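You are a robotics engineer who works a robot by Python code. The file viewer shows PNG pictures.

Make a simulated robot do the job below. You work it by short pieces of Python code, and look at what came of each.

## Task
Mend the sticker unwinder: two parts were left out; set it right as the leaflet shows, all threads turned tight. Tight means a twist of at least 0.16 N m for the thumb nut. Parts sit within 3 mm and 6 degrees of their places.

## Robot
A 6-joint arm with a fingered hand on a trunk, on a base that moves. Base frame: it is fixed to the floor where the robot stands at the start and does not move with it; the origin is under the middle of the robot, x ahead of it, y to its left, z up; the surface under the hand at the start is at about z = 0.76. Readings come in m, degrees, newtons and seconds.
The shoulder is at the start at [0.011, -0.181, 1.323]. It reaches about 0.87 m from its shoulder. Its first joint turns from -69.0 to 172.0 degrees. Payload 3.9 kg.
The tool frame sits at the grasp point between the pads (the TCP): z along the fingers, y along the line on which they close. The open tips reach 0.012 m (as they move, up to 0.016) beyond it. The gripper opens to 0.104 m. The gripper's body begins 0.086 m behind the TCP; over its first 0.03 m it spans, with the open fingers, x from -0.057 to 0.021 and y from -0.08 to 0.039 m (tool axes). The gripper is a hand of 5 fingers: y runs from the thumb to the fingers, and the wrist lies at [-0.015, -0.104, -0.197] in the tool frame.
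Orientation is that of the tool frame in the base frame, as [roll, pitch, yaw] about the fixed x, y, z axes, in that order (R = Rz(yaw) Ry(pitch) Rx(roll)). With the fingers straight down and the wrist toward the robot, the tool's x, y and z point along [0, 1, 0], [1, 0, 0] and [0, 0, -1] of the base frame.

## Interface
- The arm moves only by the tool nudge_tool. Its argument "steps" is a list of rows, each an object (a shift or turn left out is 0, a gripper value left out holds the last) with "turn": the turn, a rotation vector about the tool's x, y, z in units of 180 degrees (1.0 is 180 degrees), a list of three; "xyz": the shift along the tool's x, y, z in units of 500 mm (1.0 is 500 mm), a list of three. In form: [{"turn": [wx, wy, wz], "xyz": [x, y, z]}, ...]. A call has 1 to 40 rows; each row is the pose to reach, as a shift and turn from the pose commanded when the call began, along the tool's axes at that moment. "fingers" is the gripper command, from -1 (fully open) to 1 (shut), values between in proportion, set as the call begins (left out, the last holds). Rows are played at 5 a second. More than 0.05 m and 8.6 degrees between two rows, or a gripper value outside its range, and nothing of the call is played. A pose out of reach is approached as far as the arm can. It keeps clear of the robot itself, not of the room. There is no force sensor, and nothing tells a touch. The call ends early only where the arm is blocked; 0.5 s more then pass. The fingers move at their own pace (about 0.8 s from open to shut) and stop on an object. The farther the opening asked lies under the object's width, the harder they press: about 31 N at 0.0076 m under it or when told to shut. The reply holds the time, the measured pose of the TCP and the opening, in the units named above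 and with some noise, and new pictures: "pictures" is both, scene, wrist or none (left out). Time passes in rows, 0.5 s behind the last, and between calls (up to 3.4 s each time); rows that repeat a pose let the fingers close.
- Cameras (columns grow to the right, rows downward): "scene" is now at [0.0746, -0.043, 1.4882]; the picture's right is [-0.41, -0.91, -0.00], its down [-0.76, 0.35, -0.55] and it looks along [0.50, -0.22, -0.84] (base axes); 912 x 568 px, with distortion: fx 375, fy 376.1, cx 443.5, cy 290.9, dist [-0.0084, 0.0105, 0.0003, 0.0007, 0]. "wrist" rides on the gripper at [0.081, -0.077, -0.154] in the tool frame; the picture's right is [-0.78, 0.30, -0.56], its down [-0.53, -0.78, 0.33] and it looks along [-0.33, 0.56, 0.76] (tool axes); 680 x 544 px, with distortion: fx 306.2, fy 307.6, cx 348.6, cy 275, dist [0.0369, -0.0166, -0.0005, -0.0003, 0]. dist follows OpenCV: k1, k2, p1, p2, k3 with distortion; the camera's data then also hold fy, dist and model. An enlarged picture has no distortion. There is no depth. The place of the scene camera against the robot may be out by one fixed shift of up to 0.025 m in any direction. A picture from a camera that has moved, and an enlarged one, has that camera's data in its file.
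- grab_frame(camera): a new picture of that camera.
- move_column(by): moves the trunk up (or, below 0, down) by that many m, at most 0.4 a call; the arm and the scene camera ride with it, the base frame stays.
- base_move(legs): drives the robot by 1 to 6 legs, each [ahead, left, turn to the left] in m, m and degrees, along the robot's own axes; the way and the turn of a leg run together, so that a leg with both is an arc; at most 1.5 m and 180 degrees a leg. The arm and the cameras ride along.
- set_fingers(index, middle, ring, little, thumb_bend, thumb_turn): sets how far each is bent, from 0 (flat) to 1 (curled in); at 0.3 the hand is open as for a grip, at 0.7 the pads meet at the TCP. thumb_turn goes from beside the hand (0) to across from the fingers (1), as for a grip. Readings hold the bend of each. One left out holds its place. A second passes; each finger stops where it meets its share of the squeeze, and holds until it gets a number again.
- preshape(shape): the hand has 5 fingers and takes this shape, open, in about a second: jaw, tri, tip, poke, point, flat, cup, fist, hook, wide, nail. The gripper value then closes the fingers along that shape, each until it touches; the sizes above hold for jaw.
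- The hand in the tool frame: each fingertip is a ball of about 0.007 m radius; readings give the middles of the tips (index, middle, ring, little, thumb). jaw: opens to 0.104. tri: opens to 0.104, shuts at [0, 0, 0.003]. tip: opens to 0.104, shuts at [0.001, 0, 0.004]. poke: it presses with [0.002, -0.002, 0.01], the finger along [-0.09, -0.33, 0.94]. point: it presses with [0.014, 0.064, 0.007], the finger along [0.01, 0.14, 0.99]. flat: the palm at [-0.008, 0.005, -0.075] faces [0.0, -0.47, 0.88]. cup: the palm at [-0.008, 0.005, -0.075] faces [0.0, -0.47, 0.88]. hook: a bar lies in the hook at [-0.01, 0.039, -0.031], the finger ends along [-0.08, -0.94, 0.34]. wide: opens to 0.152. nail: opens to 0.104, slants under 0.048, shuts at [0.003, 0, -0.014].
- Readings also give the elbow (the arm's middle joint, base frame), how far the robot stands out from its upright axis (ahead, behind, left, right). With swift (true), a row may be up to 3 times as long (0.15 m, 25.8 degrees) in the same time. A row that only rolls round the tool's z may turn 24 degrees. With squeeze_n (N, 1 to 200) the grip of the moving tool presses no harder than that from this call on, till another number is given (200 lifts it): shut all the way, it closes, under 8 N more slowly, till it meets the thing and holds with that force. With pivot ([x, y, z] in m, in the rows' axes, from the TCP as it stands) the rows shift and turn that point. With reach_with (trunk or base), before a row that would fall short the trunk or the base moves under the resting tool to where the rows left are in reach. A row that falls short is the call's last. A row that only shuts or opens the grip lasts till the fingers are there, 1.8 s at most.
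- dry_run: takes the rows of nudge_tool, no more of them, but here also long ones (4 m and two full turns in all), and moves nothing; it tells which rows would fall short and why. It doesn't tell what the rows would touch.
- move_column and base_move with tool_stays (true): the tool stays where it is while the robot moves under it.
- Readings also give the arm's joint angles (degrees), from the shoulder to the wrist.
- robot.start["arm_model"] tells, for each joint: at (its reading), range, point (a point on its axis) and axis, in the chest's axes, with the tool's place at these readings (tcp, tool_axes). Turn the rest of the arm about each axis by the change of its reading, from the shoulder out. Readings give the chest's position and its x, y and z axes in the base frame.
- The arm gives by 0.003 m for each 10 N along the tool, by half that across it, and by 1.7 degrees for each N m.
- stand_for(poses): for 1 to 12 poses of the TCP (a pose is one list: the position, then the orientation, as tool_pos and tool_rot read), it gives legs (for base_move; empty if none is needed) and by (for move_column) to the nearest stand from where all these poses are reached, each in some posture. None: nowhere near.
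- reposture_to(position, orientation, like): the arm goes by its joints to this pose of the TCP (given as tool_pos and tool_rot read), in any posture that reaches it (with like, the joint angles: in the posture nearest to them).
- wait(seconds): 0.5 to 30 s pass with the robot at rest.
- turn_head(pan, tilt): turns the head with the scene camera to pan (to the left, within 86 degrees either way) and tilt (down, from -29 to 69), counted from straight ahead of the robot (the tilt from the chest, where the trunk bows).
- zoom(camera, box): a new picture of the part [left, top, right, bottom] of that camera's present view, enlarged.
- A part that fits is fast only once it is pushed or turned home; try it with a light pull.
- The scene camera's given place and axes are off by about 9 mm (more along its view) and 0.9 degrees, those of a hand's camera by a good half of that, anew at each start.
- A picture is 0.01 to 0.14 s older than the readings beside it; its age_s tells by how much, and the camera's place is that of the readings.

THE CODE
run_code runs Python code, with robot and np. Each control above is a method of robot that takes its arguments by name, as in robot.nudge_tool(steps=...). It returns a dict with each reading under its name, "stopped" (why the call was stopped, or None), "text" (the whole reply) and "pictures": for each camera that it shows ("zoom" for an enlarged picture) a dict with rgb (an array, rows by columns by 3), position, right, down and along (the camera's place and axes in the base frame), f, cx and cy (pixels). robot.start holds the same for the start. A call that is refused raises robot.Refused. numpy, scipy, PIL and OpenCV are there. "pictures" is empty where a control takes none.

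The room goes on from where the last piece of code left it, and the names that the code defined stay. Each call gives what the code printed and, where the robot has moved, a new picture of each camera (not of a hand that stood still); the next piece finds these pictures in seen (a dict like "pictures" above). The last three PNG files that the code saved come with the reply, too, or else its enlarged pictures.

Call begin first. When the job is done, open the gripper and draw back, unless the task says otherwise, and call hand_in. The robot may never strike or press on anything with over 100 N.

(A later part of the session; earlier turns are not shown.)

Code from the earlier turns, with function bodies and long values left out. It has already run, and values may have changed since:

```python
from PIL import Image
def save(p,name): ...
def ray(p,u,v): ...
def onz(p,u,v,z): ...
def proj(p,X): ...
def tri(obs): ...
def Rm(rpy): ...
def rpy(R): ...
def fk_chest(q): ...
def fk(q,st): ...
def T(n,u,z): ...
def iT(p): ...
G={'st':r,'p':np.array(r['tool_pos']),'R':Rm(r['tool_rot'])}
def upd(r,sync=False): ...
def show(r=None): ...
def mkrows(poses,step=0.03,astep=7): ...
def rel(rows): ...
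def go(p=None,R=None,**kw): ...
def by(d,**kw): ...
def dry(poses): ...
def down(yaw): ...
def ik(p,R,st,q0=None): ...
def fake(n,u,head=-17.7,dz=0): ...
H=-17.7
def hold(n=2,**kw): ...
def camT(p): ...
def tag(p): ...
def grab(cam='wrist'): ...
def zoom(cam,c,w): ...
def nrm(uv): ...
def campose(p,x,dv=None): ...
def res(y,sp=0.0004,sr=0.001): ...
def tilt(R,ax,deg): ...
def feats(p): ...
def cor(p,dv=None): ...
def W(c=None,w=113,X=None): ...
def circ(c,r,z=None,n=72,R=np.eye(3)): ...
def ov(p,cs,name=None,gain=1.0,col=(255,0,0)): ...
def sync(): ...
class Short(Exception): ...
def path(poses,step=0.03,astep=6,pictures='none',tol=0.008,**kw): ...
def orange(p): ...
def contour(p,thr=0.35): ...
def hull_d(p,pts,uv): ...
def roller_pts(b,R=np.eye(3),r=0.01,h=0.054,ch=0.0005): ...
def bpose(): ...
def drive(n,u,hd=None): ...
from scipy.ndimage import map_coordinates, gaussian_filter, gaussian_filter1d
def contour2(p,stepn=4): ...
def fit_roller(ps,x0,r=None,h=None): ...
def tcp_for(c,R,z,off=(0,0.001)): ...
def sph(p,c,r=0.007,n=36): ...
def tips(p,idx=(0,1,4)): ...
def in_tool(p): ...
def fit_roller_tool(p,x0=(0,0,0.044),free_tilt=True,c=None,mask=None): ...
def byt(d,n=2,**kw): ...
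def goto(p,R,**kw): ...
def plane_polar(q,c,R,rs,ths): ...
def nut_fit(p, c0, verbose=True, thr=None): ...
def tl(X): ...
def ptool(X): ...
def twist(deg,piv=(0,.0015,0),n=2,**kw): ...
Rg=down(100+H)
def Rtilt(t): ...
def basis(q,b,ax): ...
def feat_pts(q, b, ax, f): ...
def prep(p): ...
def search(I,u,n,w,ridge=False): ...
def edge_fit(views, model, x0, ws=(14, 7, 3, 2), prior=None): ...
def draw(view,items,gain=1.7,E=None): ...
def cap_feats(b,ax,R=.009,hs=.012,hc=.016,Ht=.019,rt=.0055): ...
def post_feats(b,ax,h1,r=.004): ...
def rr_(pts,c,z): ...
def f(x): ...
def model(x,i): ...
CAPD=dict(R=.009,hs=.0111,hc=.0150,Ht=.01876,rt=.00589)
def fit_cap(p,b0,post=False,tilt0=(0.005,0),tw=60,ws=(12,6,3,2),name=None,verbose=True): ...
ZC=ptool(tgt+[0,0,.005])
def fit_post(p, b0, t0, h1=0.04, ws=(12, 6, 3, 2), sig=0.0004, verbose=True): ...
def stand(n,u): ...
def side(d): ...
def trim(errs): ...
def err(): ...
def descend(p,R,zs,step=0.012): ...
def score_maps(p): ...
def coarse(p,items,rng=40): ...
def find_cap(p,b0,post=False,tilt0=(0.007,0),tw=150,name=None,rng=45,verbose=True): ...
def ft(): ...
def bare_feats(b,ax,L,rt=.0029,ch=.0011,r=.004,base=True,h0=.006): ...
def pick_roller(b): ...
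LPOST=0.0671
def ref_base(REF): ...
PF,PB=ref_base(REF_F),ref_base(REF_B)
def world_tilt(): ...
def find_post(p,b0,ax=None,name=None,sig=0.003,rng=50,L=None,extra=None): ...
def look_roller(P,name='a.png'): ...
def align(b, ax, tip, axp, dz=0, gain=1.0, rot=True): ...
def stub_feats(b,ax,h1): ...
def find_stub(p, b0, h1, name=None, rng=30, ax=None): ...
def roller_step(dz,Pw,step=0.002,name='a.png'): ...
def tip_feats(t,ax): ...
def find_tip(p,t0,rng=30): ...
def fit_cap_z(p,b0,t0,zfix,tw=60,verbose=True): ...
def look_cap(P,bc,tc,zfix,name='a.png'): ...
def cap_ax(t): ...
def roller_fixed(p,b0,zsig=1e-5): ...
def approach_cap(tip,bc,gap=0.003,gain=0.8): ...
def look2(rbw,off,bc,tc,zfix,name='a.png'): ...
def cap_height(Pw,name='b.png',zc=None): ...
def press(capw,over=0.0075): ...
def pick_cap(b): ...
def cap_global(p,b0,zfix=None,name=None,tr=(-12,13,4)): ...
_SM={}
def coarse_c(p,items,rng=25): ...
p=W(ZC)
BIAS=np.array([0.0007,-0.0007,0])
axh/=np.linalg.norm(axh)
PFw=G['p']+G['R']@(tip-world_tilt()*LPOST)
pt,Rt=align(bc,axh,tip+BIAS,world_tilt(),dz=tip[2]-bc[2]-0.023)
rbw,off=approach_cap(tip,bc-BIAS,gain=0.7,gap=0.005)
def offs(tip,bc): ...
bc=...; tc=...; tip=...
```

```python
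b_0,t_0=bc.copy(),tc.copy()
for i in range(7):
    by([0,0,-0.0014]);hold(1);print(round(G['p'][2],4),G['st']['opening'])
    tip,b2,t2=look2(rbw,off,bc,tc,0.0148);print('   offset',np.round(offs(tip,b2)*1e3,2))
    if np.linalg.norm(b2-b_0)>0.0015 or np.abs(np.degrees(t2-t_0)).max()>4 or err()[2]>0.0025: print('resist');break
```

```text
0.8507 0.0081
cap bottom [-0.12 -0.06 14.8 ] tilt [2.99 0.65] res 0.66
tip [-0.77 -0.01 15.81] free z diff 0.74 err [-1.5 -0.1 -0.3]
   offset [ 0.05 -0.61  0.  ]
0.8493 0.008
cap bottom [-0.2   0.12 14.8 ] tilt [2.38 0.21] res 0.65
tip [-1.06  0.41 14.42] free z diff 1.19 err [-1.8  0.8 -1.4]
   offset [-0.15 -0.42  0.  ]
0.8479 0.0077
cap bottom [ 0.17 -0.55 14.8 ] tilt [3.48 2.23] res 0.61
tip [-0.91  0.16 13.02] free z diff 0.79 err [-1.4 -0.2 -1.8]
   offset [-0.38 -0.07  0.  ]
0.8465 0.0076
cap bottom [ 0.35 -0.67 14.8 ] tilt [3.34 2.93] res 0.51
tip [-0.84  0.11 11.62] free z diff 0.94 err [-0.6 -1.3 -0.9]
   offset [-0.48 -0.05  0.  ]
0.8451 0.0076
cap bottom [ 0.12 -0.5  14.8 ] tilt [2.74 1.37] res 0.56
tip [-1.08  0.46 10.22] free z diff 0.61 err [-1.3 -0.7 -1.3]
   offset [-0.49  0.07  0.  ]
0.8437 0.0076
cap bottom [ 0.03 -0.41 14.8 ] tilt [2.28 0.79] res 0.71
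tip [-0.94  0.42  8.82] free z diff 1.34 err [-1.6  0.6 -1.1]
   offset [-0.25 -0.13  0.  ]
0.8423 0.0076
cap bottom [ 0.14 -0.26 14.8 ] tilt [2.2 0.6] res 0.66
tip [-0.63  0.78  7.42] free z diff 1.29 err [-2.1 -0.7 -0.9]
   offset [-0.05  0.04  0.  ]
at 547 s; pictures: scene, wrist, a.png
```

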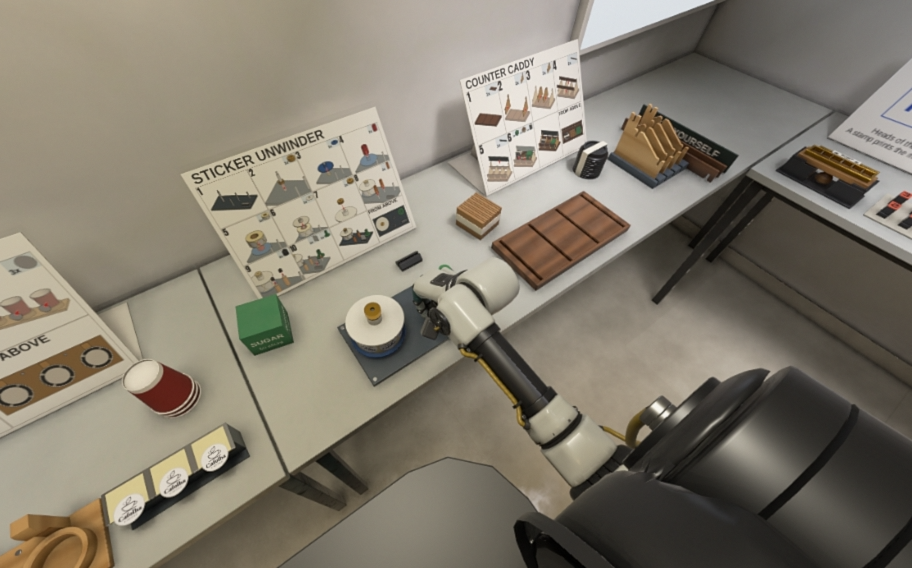

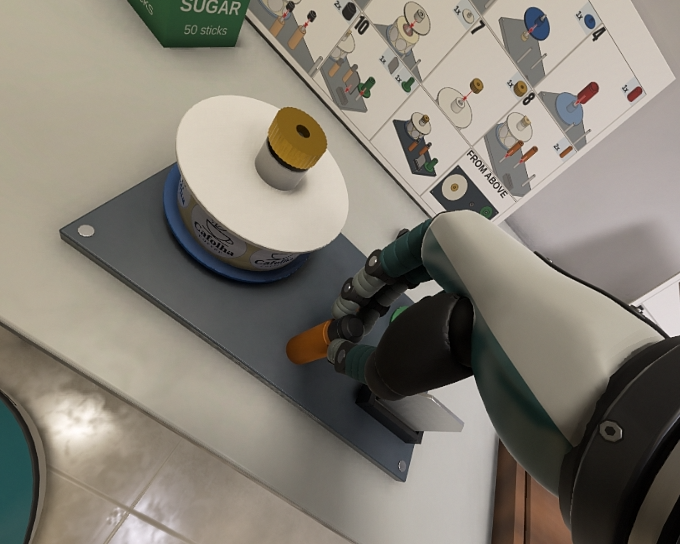

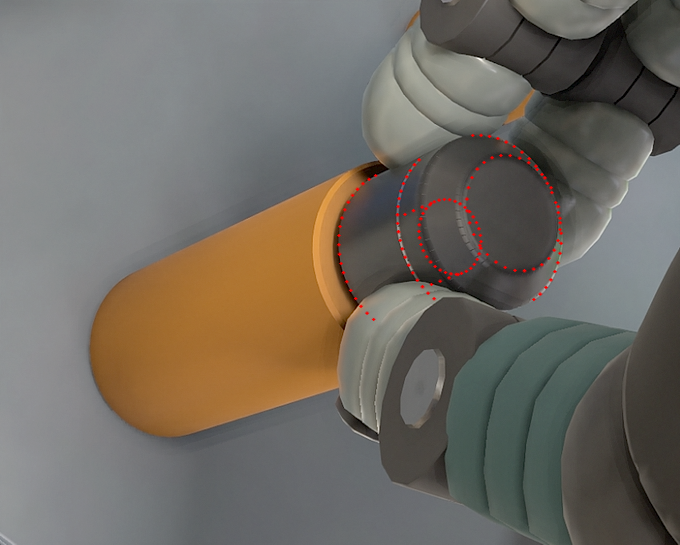

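```python
for i in range(3):
    by([0,0,-0.0014]);hold(1);print(round(G['p'][2],4),G['st']['opening'])
    tip,b2,t2=look2(rbw,off,bc,tc,0.0148)
hold(2,fingers=1,squeeze_n=3);r=hold(3,fingers=0.45);by([0,0,0.004]);hold(2,fingers=0.3)
b,t,rb=cap_height(rbw)
CAPFw=G['p']+G['R']@(b+world_tilt()*CAPD['Ht']);print(iT(CAPFw));RFw=rbw.copy()
by([0,0,0.03],step=0.008);goto(np.r_[G['p'][:2],0.91],Rg,step=0.015)
r=robot.preshape(shape='poke');G['st']=r;r=hold(4);print(r['fingertips'])
pk=np.array([0.002,0.001,0.0135]);capw=np.r_[CAPFw[:2],0.8435]
goto(capw+[0,0,0.03]-Rg@pk,Rg,step=0.01);b,t,rb=cap_height(RFw,'a.png');print(G['st']['fingertips'][0])
```

```text
0.8409 0.0076
cap bottom [ 0.01 -0.13 14.8 ] tilt [1.87 0.45] res 0.75
tip [-0.44  0.59  6.02] free z diff 2.05 err [-1.  -0.4 -0.4]
0.8395 0.0077
cap bottom [-0.3   0.25 14.8 ] tilt [1.19 0.25] res 0.73
tip [-0.15  0.11  4.62] free z diff 3.22 err [-0.9 -0.4  0.6]
0.8381 0.0077
cap bottom [-0.36  0.48 14.8 ] tilt [1.13 0.2 ] res 0.51
tip [ 0.27 -0.29  3.22] free z diff 4.3 err [-1.7 -1.1  1.2]
cap bottom [ 0.39 -0.49 15.62] tilt [2.8  0.57] res 0.84
roller bottom [ 0.15 -2.53 73.59] cap bottom above plate 57.24 / 57.96
[0.3998 0.2799 0.8452]
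[[0.0024, 0.0008, 0.0029], [-0.0093, -0.0039, -0.0474], [-0.0248, -0.0085, -0.0555], [-0.0367, -0.0084, -0.0622], [0.0058, -0.0026, -0.0408]]
cap bottom [ 2.36  0.63 60.61] tilt [1.04 0.38] res 0.33
roller bottom [  1.65   0.95 119.1 ] cap bottom above plate 56.7 / 58.49
[0.0024, 0.0008, 0.0029]
at 559 s; pictures: scene, wrist, b.png, a.png
```

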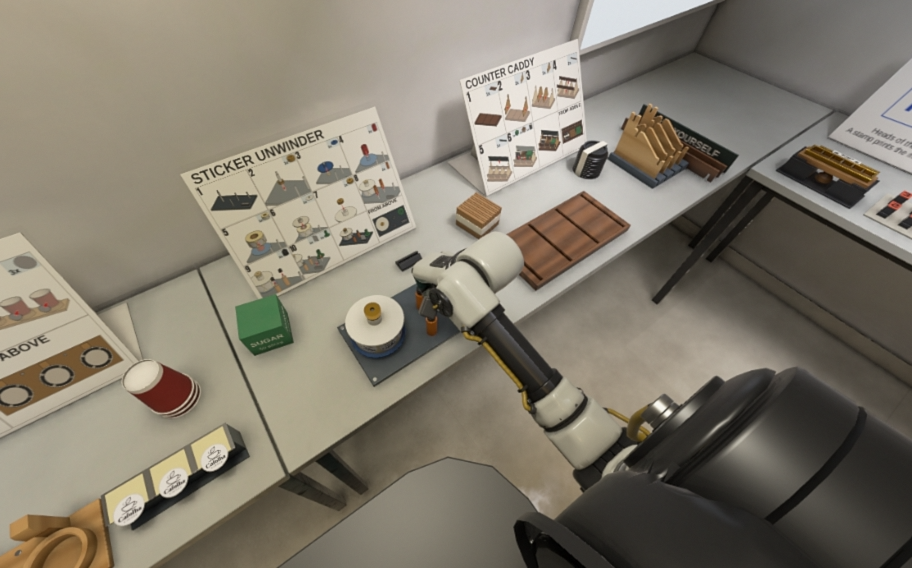

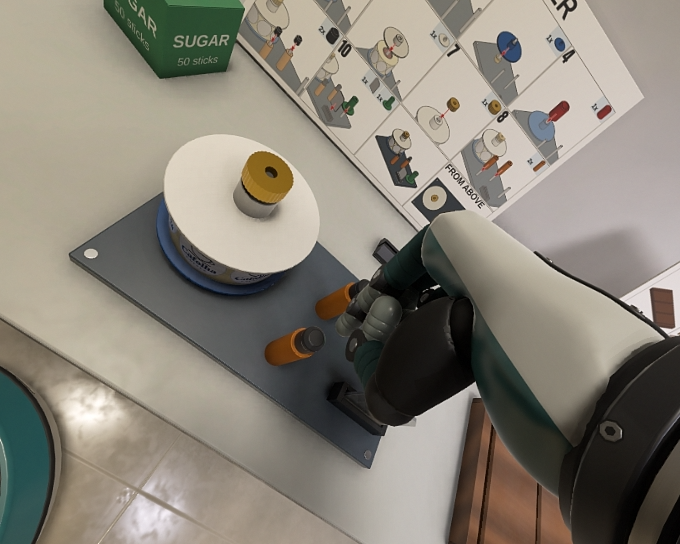

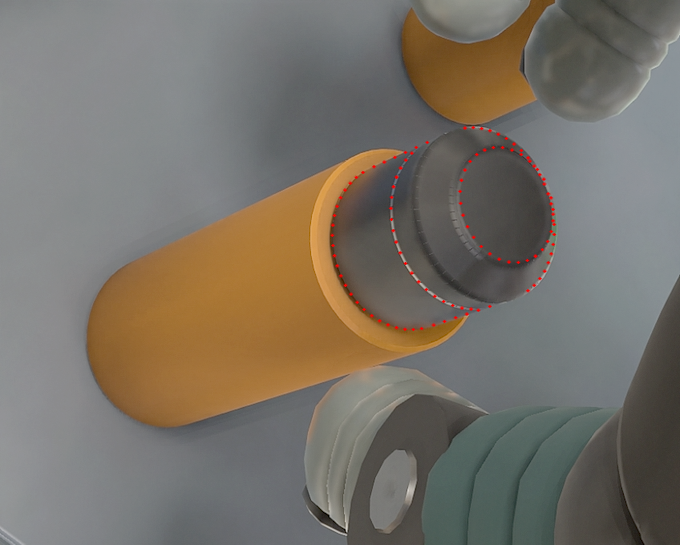

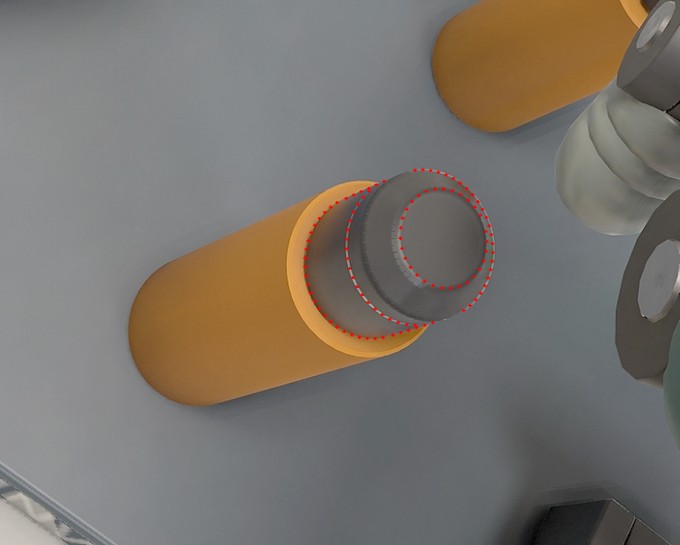

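```python
RFw=G['p']+G['R']@rb
go(G['p']-[0,0,0.023],step=0.006);hold(2);e0=err()[2];print(e0)
for i in range(10):
    go(G['p']-[0,0,0.0015],tol=0.015);hold(1,tol=0.015);p=W(ptool([0,0,.05]),113);b0=tl(RFw);r_=roller_fixed(p,b0,zsig=1)
    print(round(G['p'][2],4),'err',np.round(err()*1e3,1),'seen give',np.round((r_-b0)*1e3,1),'finger',np.array(G['st']['fingertips'][0])*1e3)
    if ((r_-b0)[2]+err()[2]-e0)/2>0.0068: break
save(p,'b.png');hold(2,tol=0.015)
go(G['p']+[0,0,0.038],step=0.005,tol=0.015);hold(2)
b,t,rb=cap_height(RFw,'a.png');show()
```

```text
-0.0019000000000000128
0.8625 err [-2.5 -1.3 -1.6] seen give [-0.6 -0.5 -0.4] finger [2.4 0.8 2.9]
0.861 err [-1.7 -2.1 -2.3] seen give [-0.5  0.1 -0.5] finger [2.4 0.8 2.9]
0.8595 err [-1.  -0.2 -0.1] seen give [-1.  -1.1 -0.3] finger [2.  3.  4.3]
0.858 err [ 0.3 -0.5 -1.9] seen give [-0.4 -1.4  0.5] finger [2.2 0.8 2.9]
0.8565 err [ 0.5 -0.5 -0.5] seen give [-0.4 -1.7  2.1] finger [2.3 1.4 2.5]
0.855 err [ 0.8 -0.8  1.9] seen give [-0.3 -2.4  3.4] finger [ 2.6 -1.   2.9]
0.8535 err [-0.3 -0.9  3.2] seen give [-0.3 -2.1  5. ] finger [2.2 2.3 4.3]
0.852 err [ 1.2 -1.7  4.1] seen give [-0.1 -3.   5.6] finger [3.  1.7 2.8]
0.8505 err [ 2.2 -2.8  4.6] seen give [ 0.1 -4.1  6.9] finger [2.7 0.3 2.8]
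0.849 err [ 2.8 -1.4  7. ] seen give [ 0.3 -4.2  7.7] finger [ 1.8 -1.   2.5]
cap bottom [ 1.36  0.95 60.77] tilt [0.77 0.4 ] res 0.38
roller bottom [  0.74   1.27 118.86] cap bottom above plate 56.43 / 58.1
t 573.2 pos [0.463, 0.1423, 0.8854] rot [-179.9, 0.0, 82.1] open 0.0001 err mm [-1.7 -1.  -1.6] q [-5.3, 18.5, 0.0, 116.9, 20.2, -73.0, -1.1]
at 573 s; pictures: scene, wrist, b.png, a.png
```

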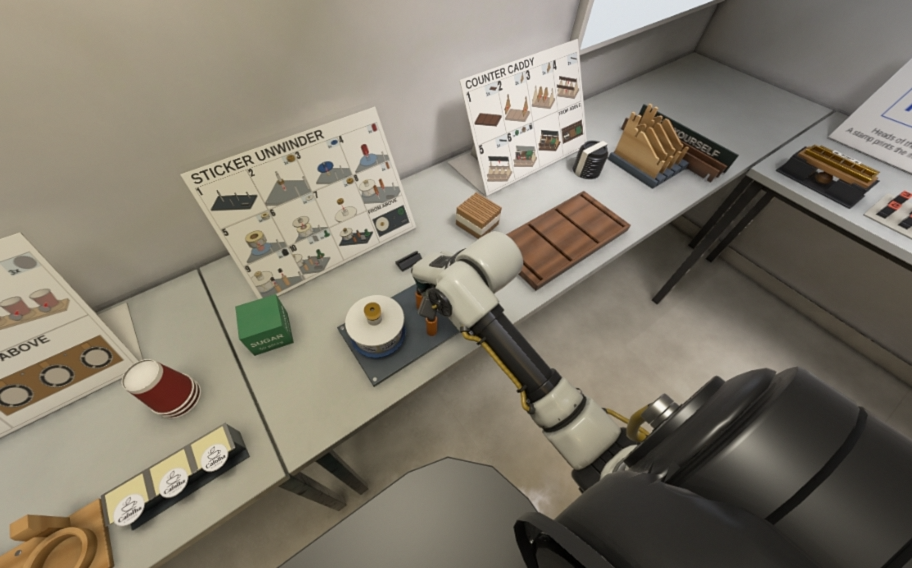

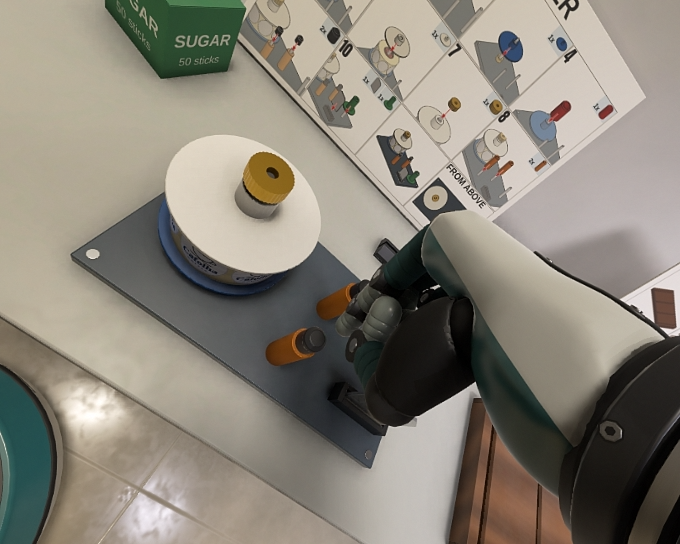

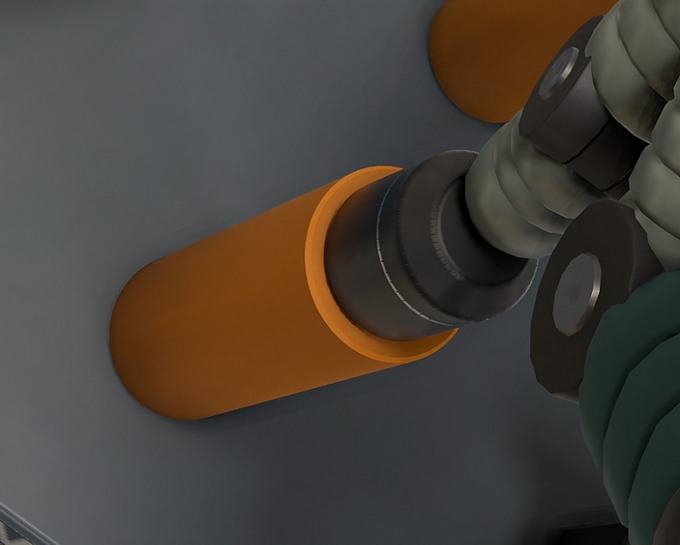

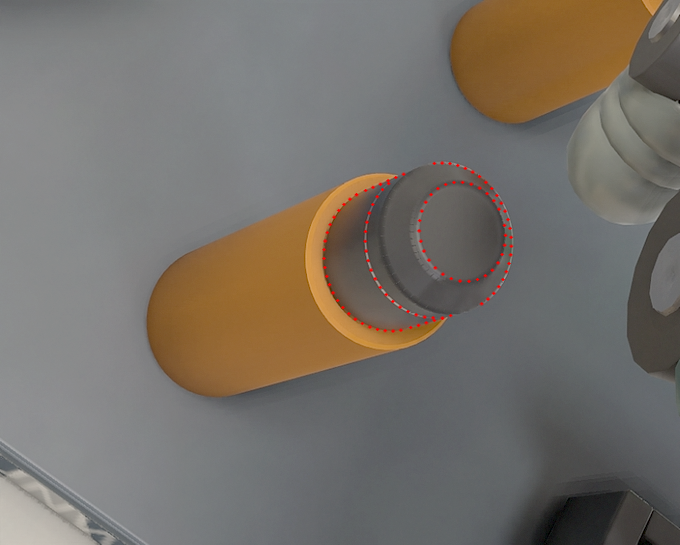

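```python
goto(np.r_[G['p'][:2],0.91],Rg,step=0.012);trim([err()])
r=robot.preshape(shape='tri');G['st']=r;hold(4,fingers=0.3,squeeze_n=7)
def pull_test(P,names):
    goto(tcp_for(P,Rg,0.90),Rg,step=0.015);goto(tcp_for(P,Rg,0.868),Rg,step=0.01)
    b,t,rb=cap_height(np.r_[P[:2],.7675],names[0]);tgt=np.array([-0.0001,0.0007,0.0145])
    Pw=G['p']+G['R']@rb
    byt([b[0]-tgt[0],b[1]-tgt[1],0]);go(G['p']+G['R']@np.array([0,0,b[2]-tgt[2]]),step=0.007);hold(2)
    b,t,rb=cap_height(Pw,names[0])
    if np.linalg.norm((b-tgt)[:2])>0.0007: byt((b-tgt)*[.7,.7,0]);hold(1);b,t,rb=cap_height(Pw,names[0])
    hold(1,fingers=1,squeeze_n=6);hold(3)
    def m():
        p=W(ptool([0,0,.030]),113);r_=roller_fixed(p,tl(Pw),zsig=1);c,_,fs=fit_cap_z(p,b,t,b[2],tw=600,verbose=False);q=in_tool(p)
        d=np.linalg.norm(proj(q,c)-proj(q,r_));print('cmd z',round(G['p'][2],4),'roller z',round(r_[2]*1e3,2),'cap-to-foot px',round(d,1),'(1 mm = %.1f px)'%np.linalg.norm(proj(q,c)-proj(q,c+[0,0,.001])));return p
    m();by([0,0,0.001]);hold(1);m();by([0,0,0.0012]);hold(2);p=m();save(p,names[1])
    by([0,0,-0.003]);hold(2);m()
    hold(2,fingers=1,squeeze_n=3);hold(3,fingers=0.45);by([0,0,0.004]);hold(2,fingers=0.3)
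    go(np.r_[G['p'][:2],0.885],step=0.008);hold(2);cap_height(Pw,names[0])
pull_test(np.r_[(G['p']+G['R']@np.array([.0014,.001,0]))[:2],0],['a.png','b.png'])
```

```text
cap bottom [ 0.76  0.69 43.52] tilt [0.67 0.06] res 0.57
roller bottom [  0.05   1.09 101.8 ] cap bottom above plate 56.55 / 58.28
cap bottom [-0.28  0.75 15.63] tilt [0.6  0.72] res 0.67
roller bottom [-0.55  0.6  72.69] cap bottom above plate 56.61 / 57.07
cmd z 0.839 roller z 74.57 cap-to-foot px 255.9 (1 mm = 5.3 px)
cmd z 0.84 roller z 75.58 cap-to-foot px 253.8 (1 mm = 5.3 px)
cmd z 0.8412 roller z 75.68 cap-to-foot px 249.8 (1 mm = 5.2 px)
cmd z 0.8382 roller z 74.93 cap-to-foot px 255.8 (1 mm = 5.3 px)
cap bottom [-0.05  0.66 60.86] tilt [0.83 0.28] res 0.46
roller bottom [ -0.43   0.53 119.21] cap bottom above plate 57.58 / 58.35
at 596 s; pictures: scene, wrist, b.png, a.png
```

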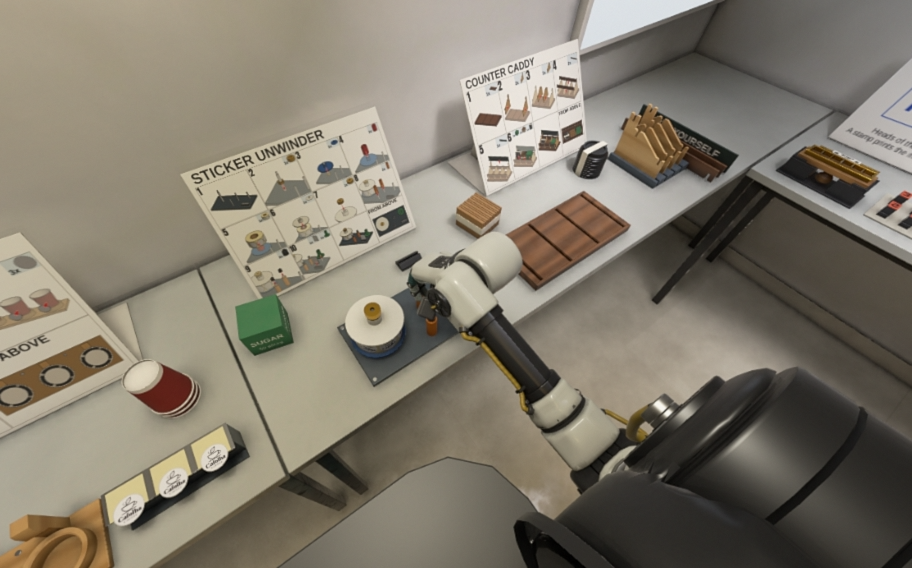

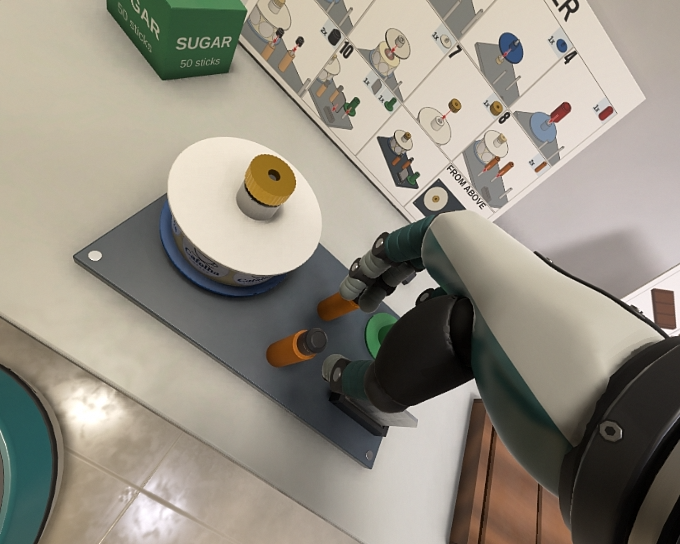

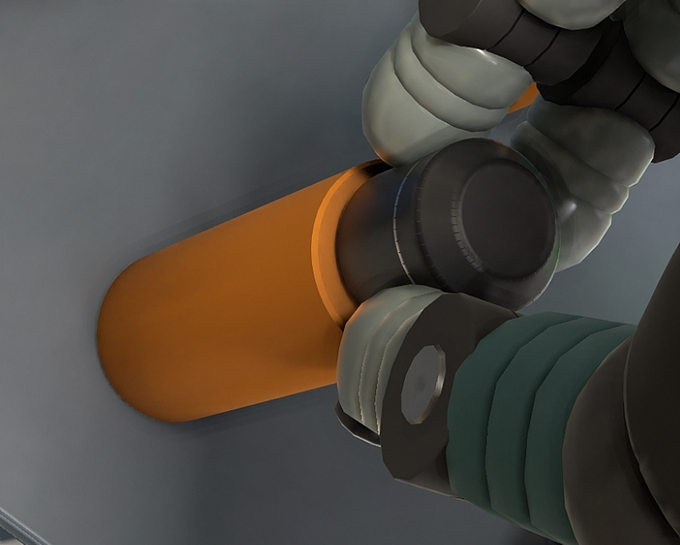

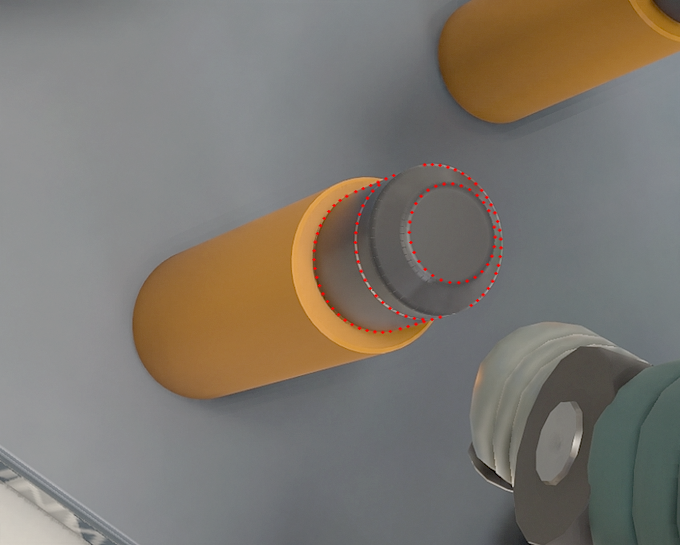

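```python
PFn=G['p']+G['R']@np.array([-0.0001,0.0006,0]);PBn=PFn+(PB-PF);PBn[2]=0
pull_test(PBn,['a.png','b.png'])
```

```text
cap bottom [ 0.01  1.36 42.12] tilt [0.31 0.01] res 0.43
roller bottom [ -0.09   1.58 100.71] cap bottom above plate 57.8 / 58.59
cap bottom [ 0.4  -1.15 16.53] tilt [1.01 1.24] res 0.83
roller bottom [ 0.9  -1.63 73.13] cap bottom above plate 57.27 / 56.61
cap bottom [ 0.02  0.38 16.27] tilt [1.17 1.3 ] res 0.71
roller bottom [ 0.45 -0.01 73.01] cap bottom above plate 57.24 / 56.74
cmd z 0.8404 roller z 75.13 cap-to-foot px 250.3 (1 mm = 5.2 px)
cmd z 0.8414 roller z 75.37 cap-to-foot px 248.1 (1 mm = 5.2 px)
cmd z 0.8426 roller z 75.81 cap-to-foot px 247.0 (1 mm = 5.2 px)
cmd z 0.8396 roller z 75.35 cap-to-foot px 249.0 (1 mm = 5.2 px)
cap bottom [-0.92  1.35 60.19] tilt [0.62 0.52] res 0.54
roller bottom [ -0.65   1.18 117.62] cap bottom above plate 57.56 / 57.43
at 615 s; pictures: scene, wrist, b.png, a.png
```

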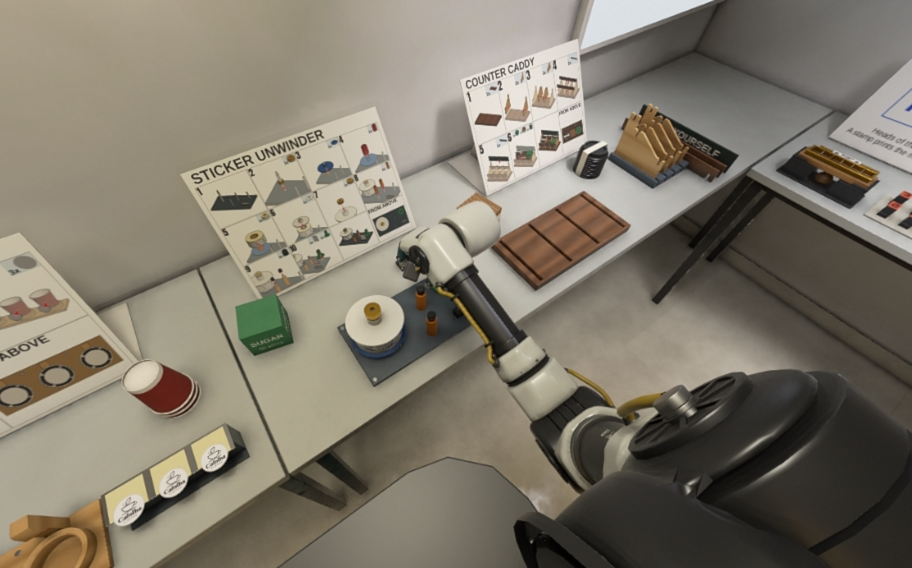

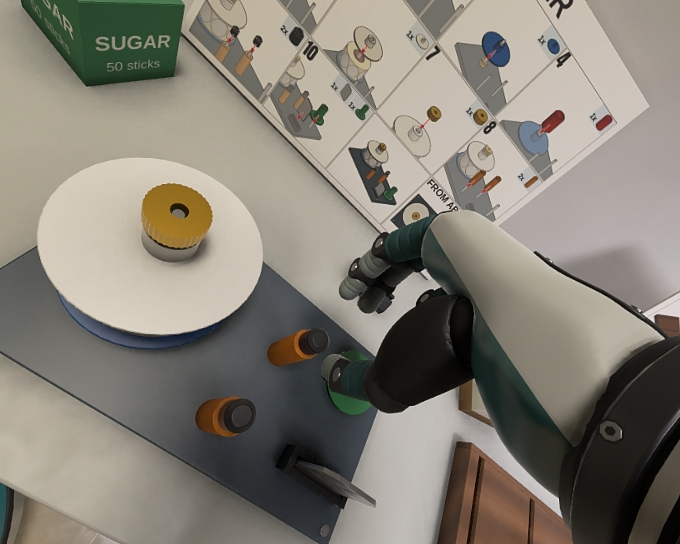

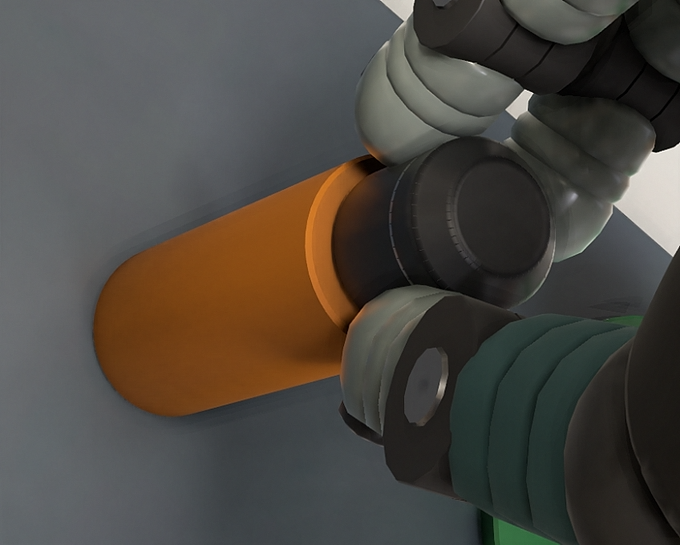

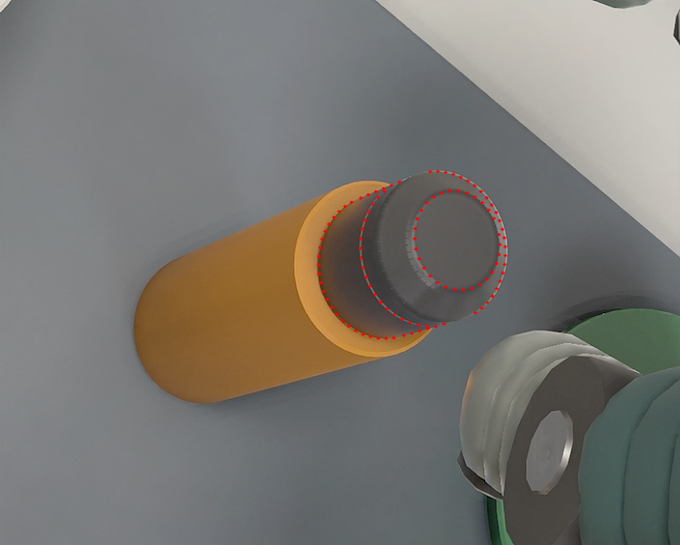

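```python
go(np.r_[G['p'][:2],0.97],step=0.015)
Rv=tilt(down(90+H),[1,0,0],-30);v=(T(0.33,0.20,0.93),Rv);print(dry([(T(0.38,0.20,0.98),down(95+H))]))
goto(T(0.38,0.20,0.98),down(95+H),step=0.02)
hold(5,fingers=-1,squeeze_n=200);show()
p=W(X=T(0.44,0.29,0.80),w=380);save(p,'a.png')
S=grab('scene');z=zoom('scene',(408,325),180);save(z,'b.png')
z=zoom('scene',(372,232),90);save(z,'c.png')
```

```text
every row is in reach
fingertips at the last pose, as now bent (base frame): [[0.45, 0.078, 0.977], [0.446, 0.062, 0.977], [0.41, 0.052, 1.037], [0.408, 0.042, 1.043], [0.398, 0.081, 0.978]]
t 625.8 pos [0.4226, 0.0755, 0.9804] rot [179.9, 0.1, 77.4] open 0.0981 err mm [-0.2  0.4  0.4] q [-17.3, 61.8, 0.0, 127.8, 38.2, -60.0, 32.3]
at 627 s; pictures: scene, wrist, a.png, b.png, c.png
```

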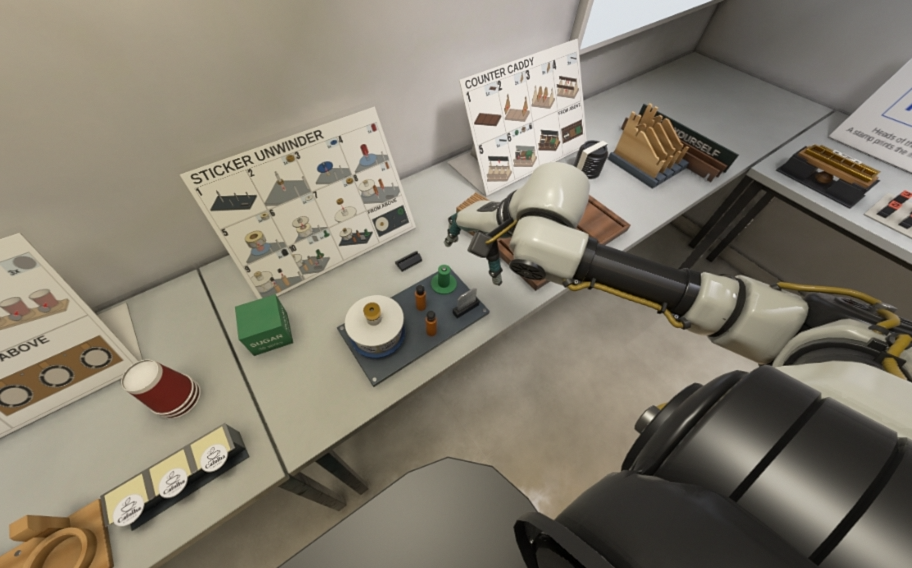

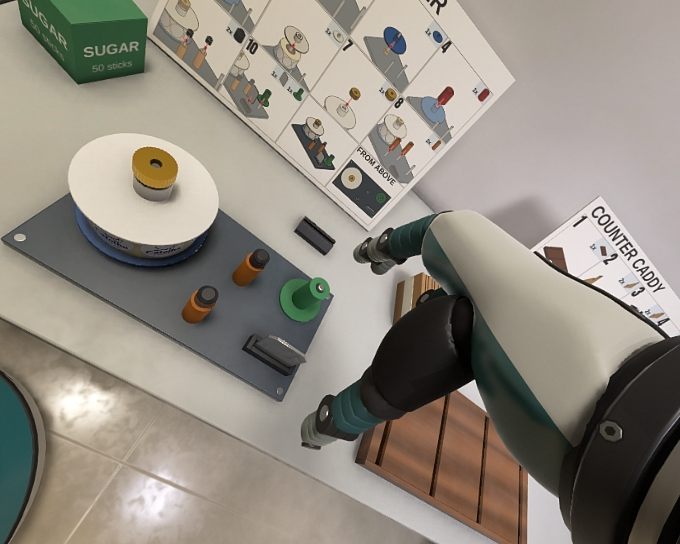

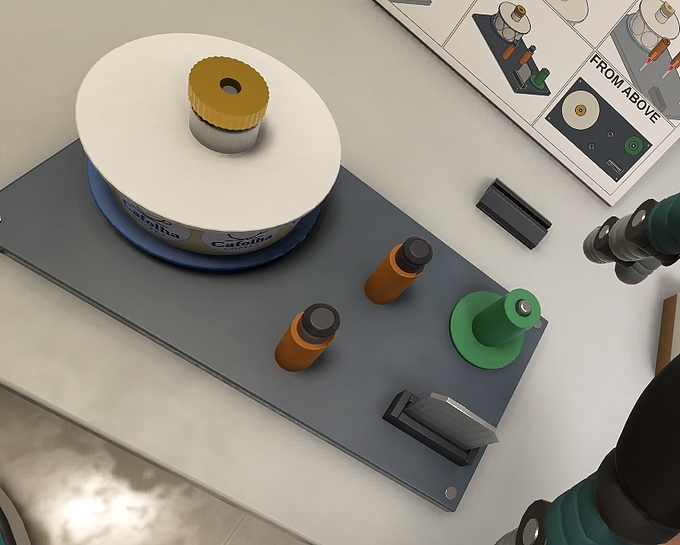

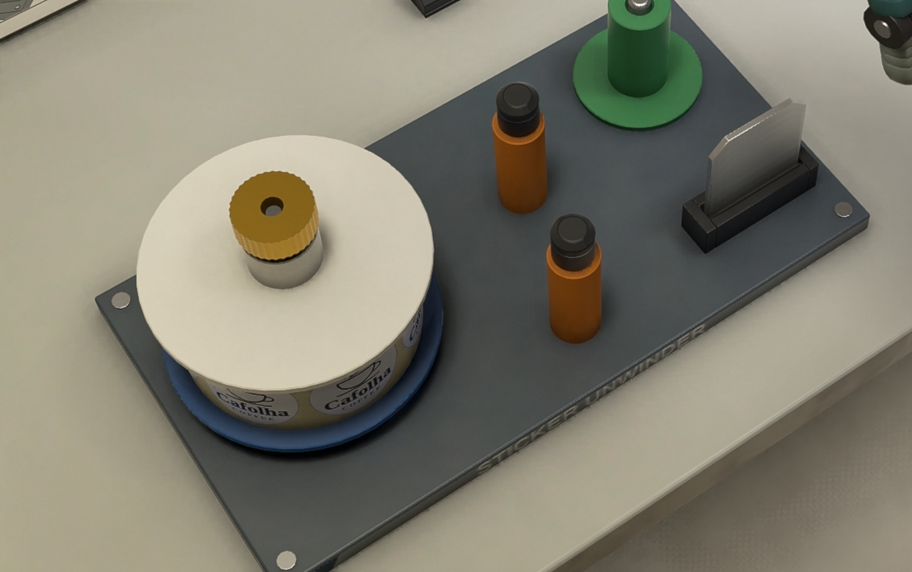

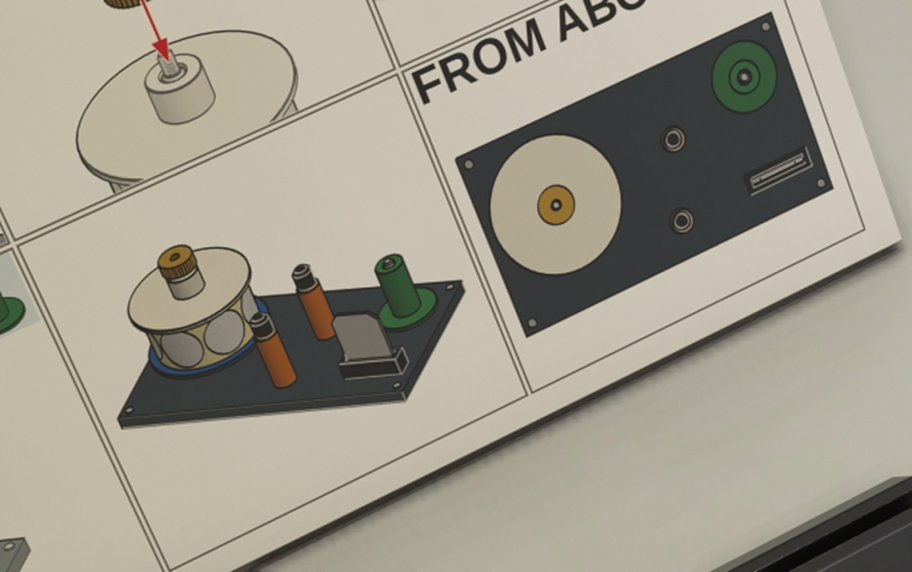

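Request:
hand_in()

```text
Handed in.
```

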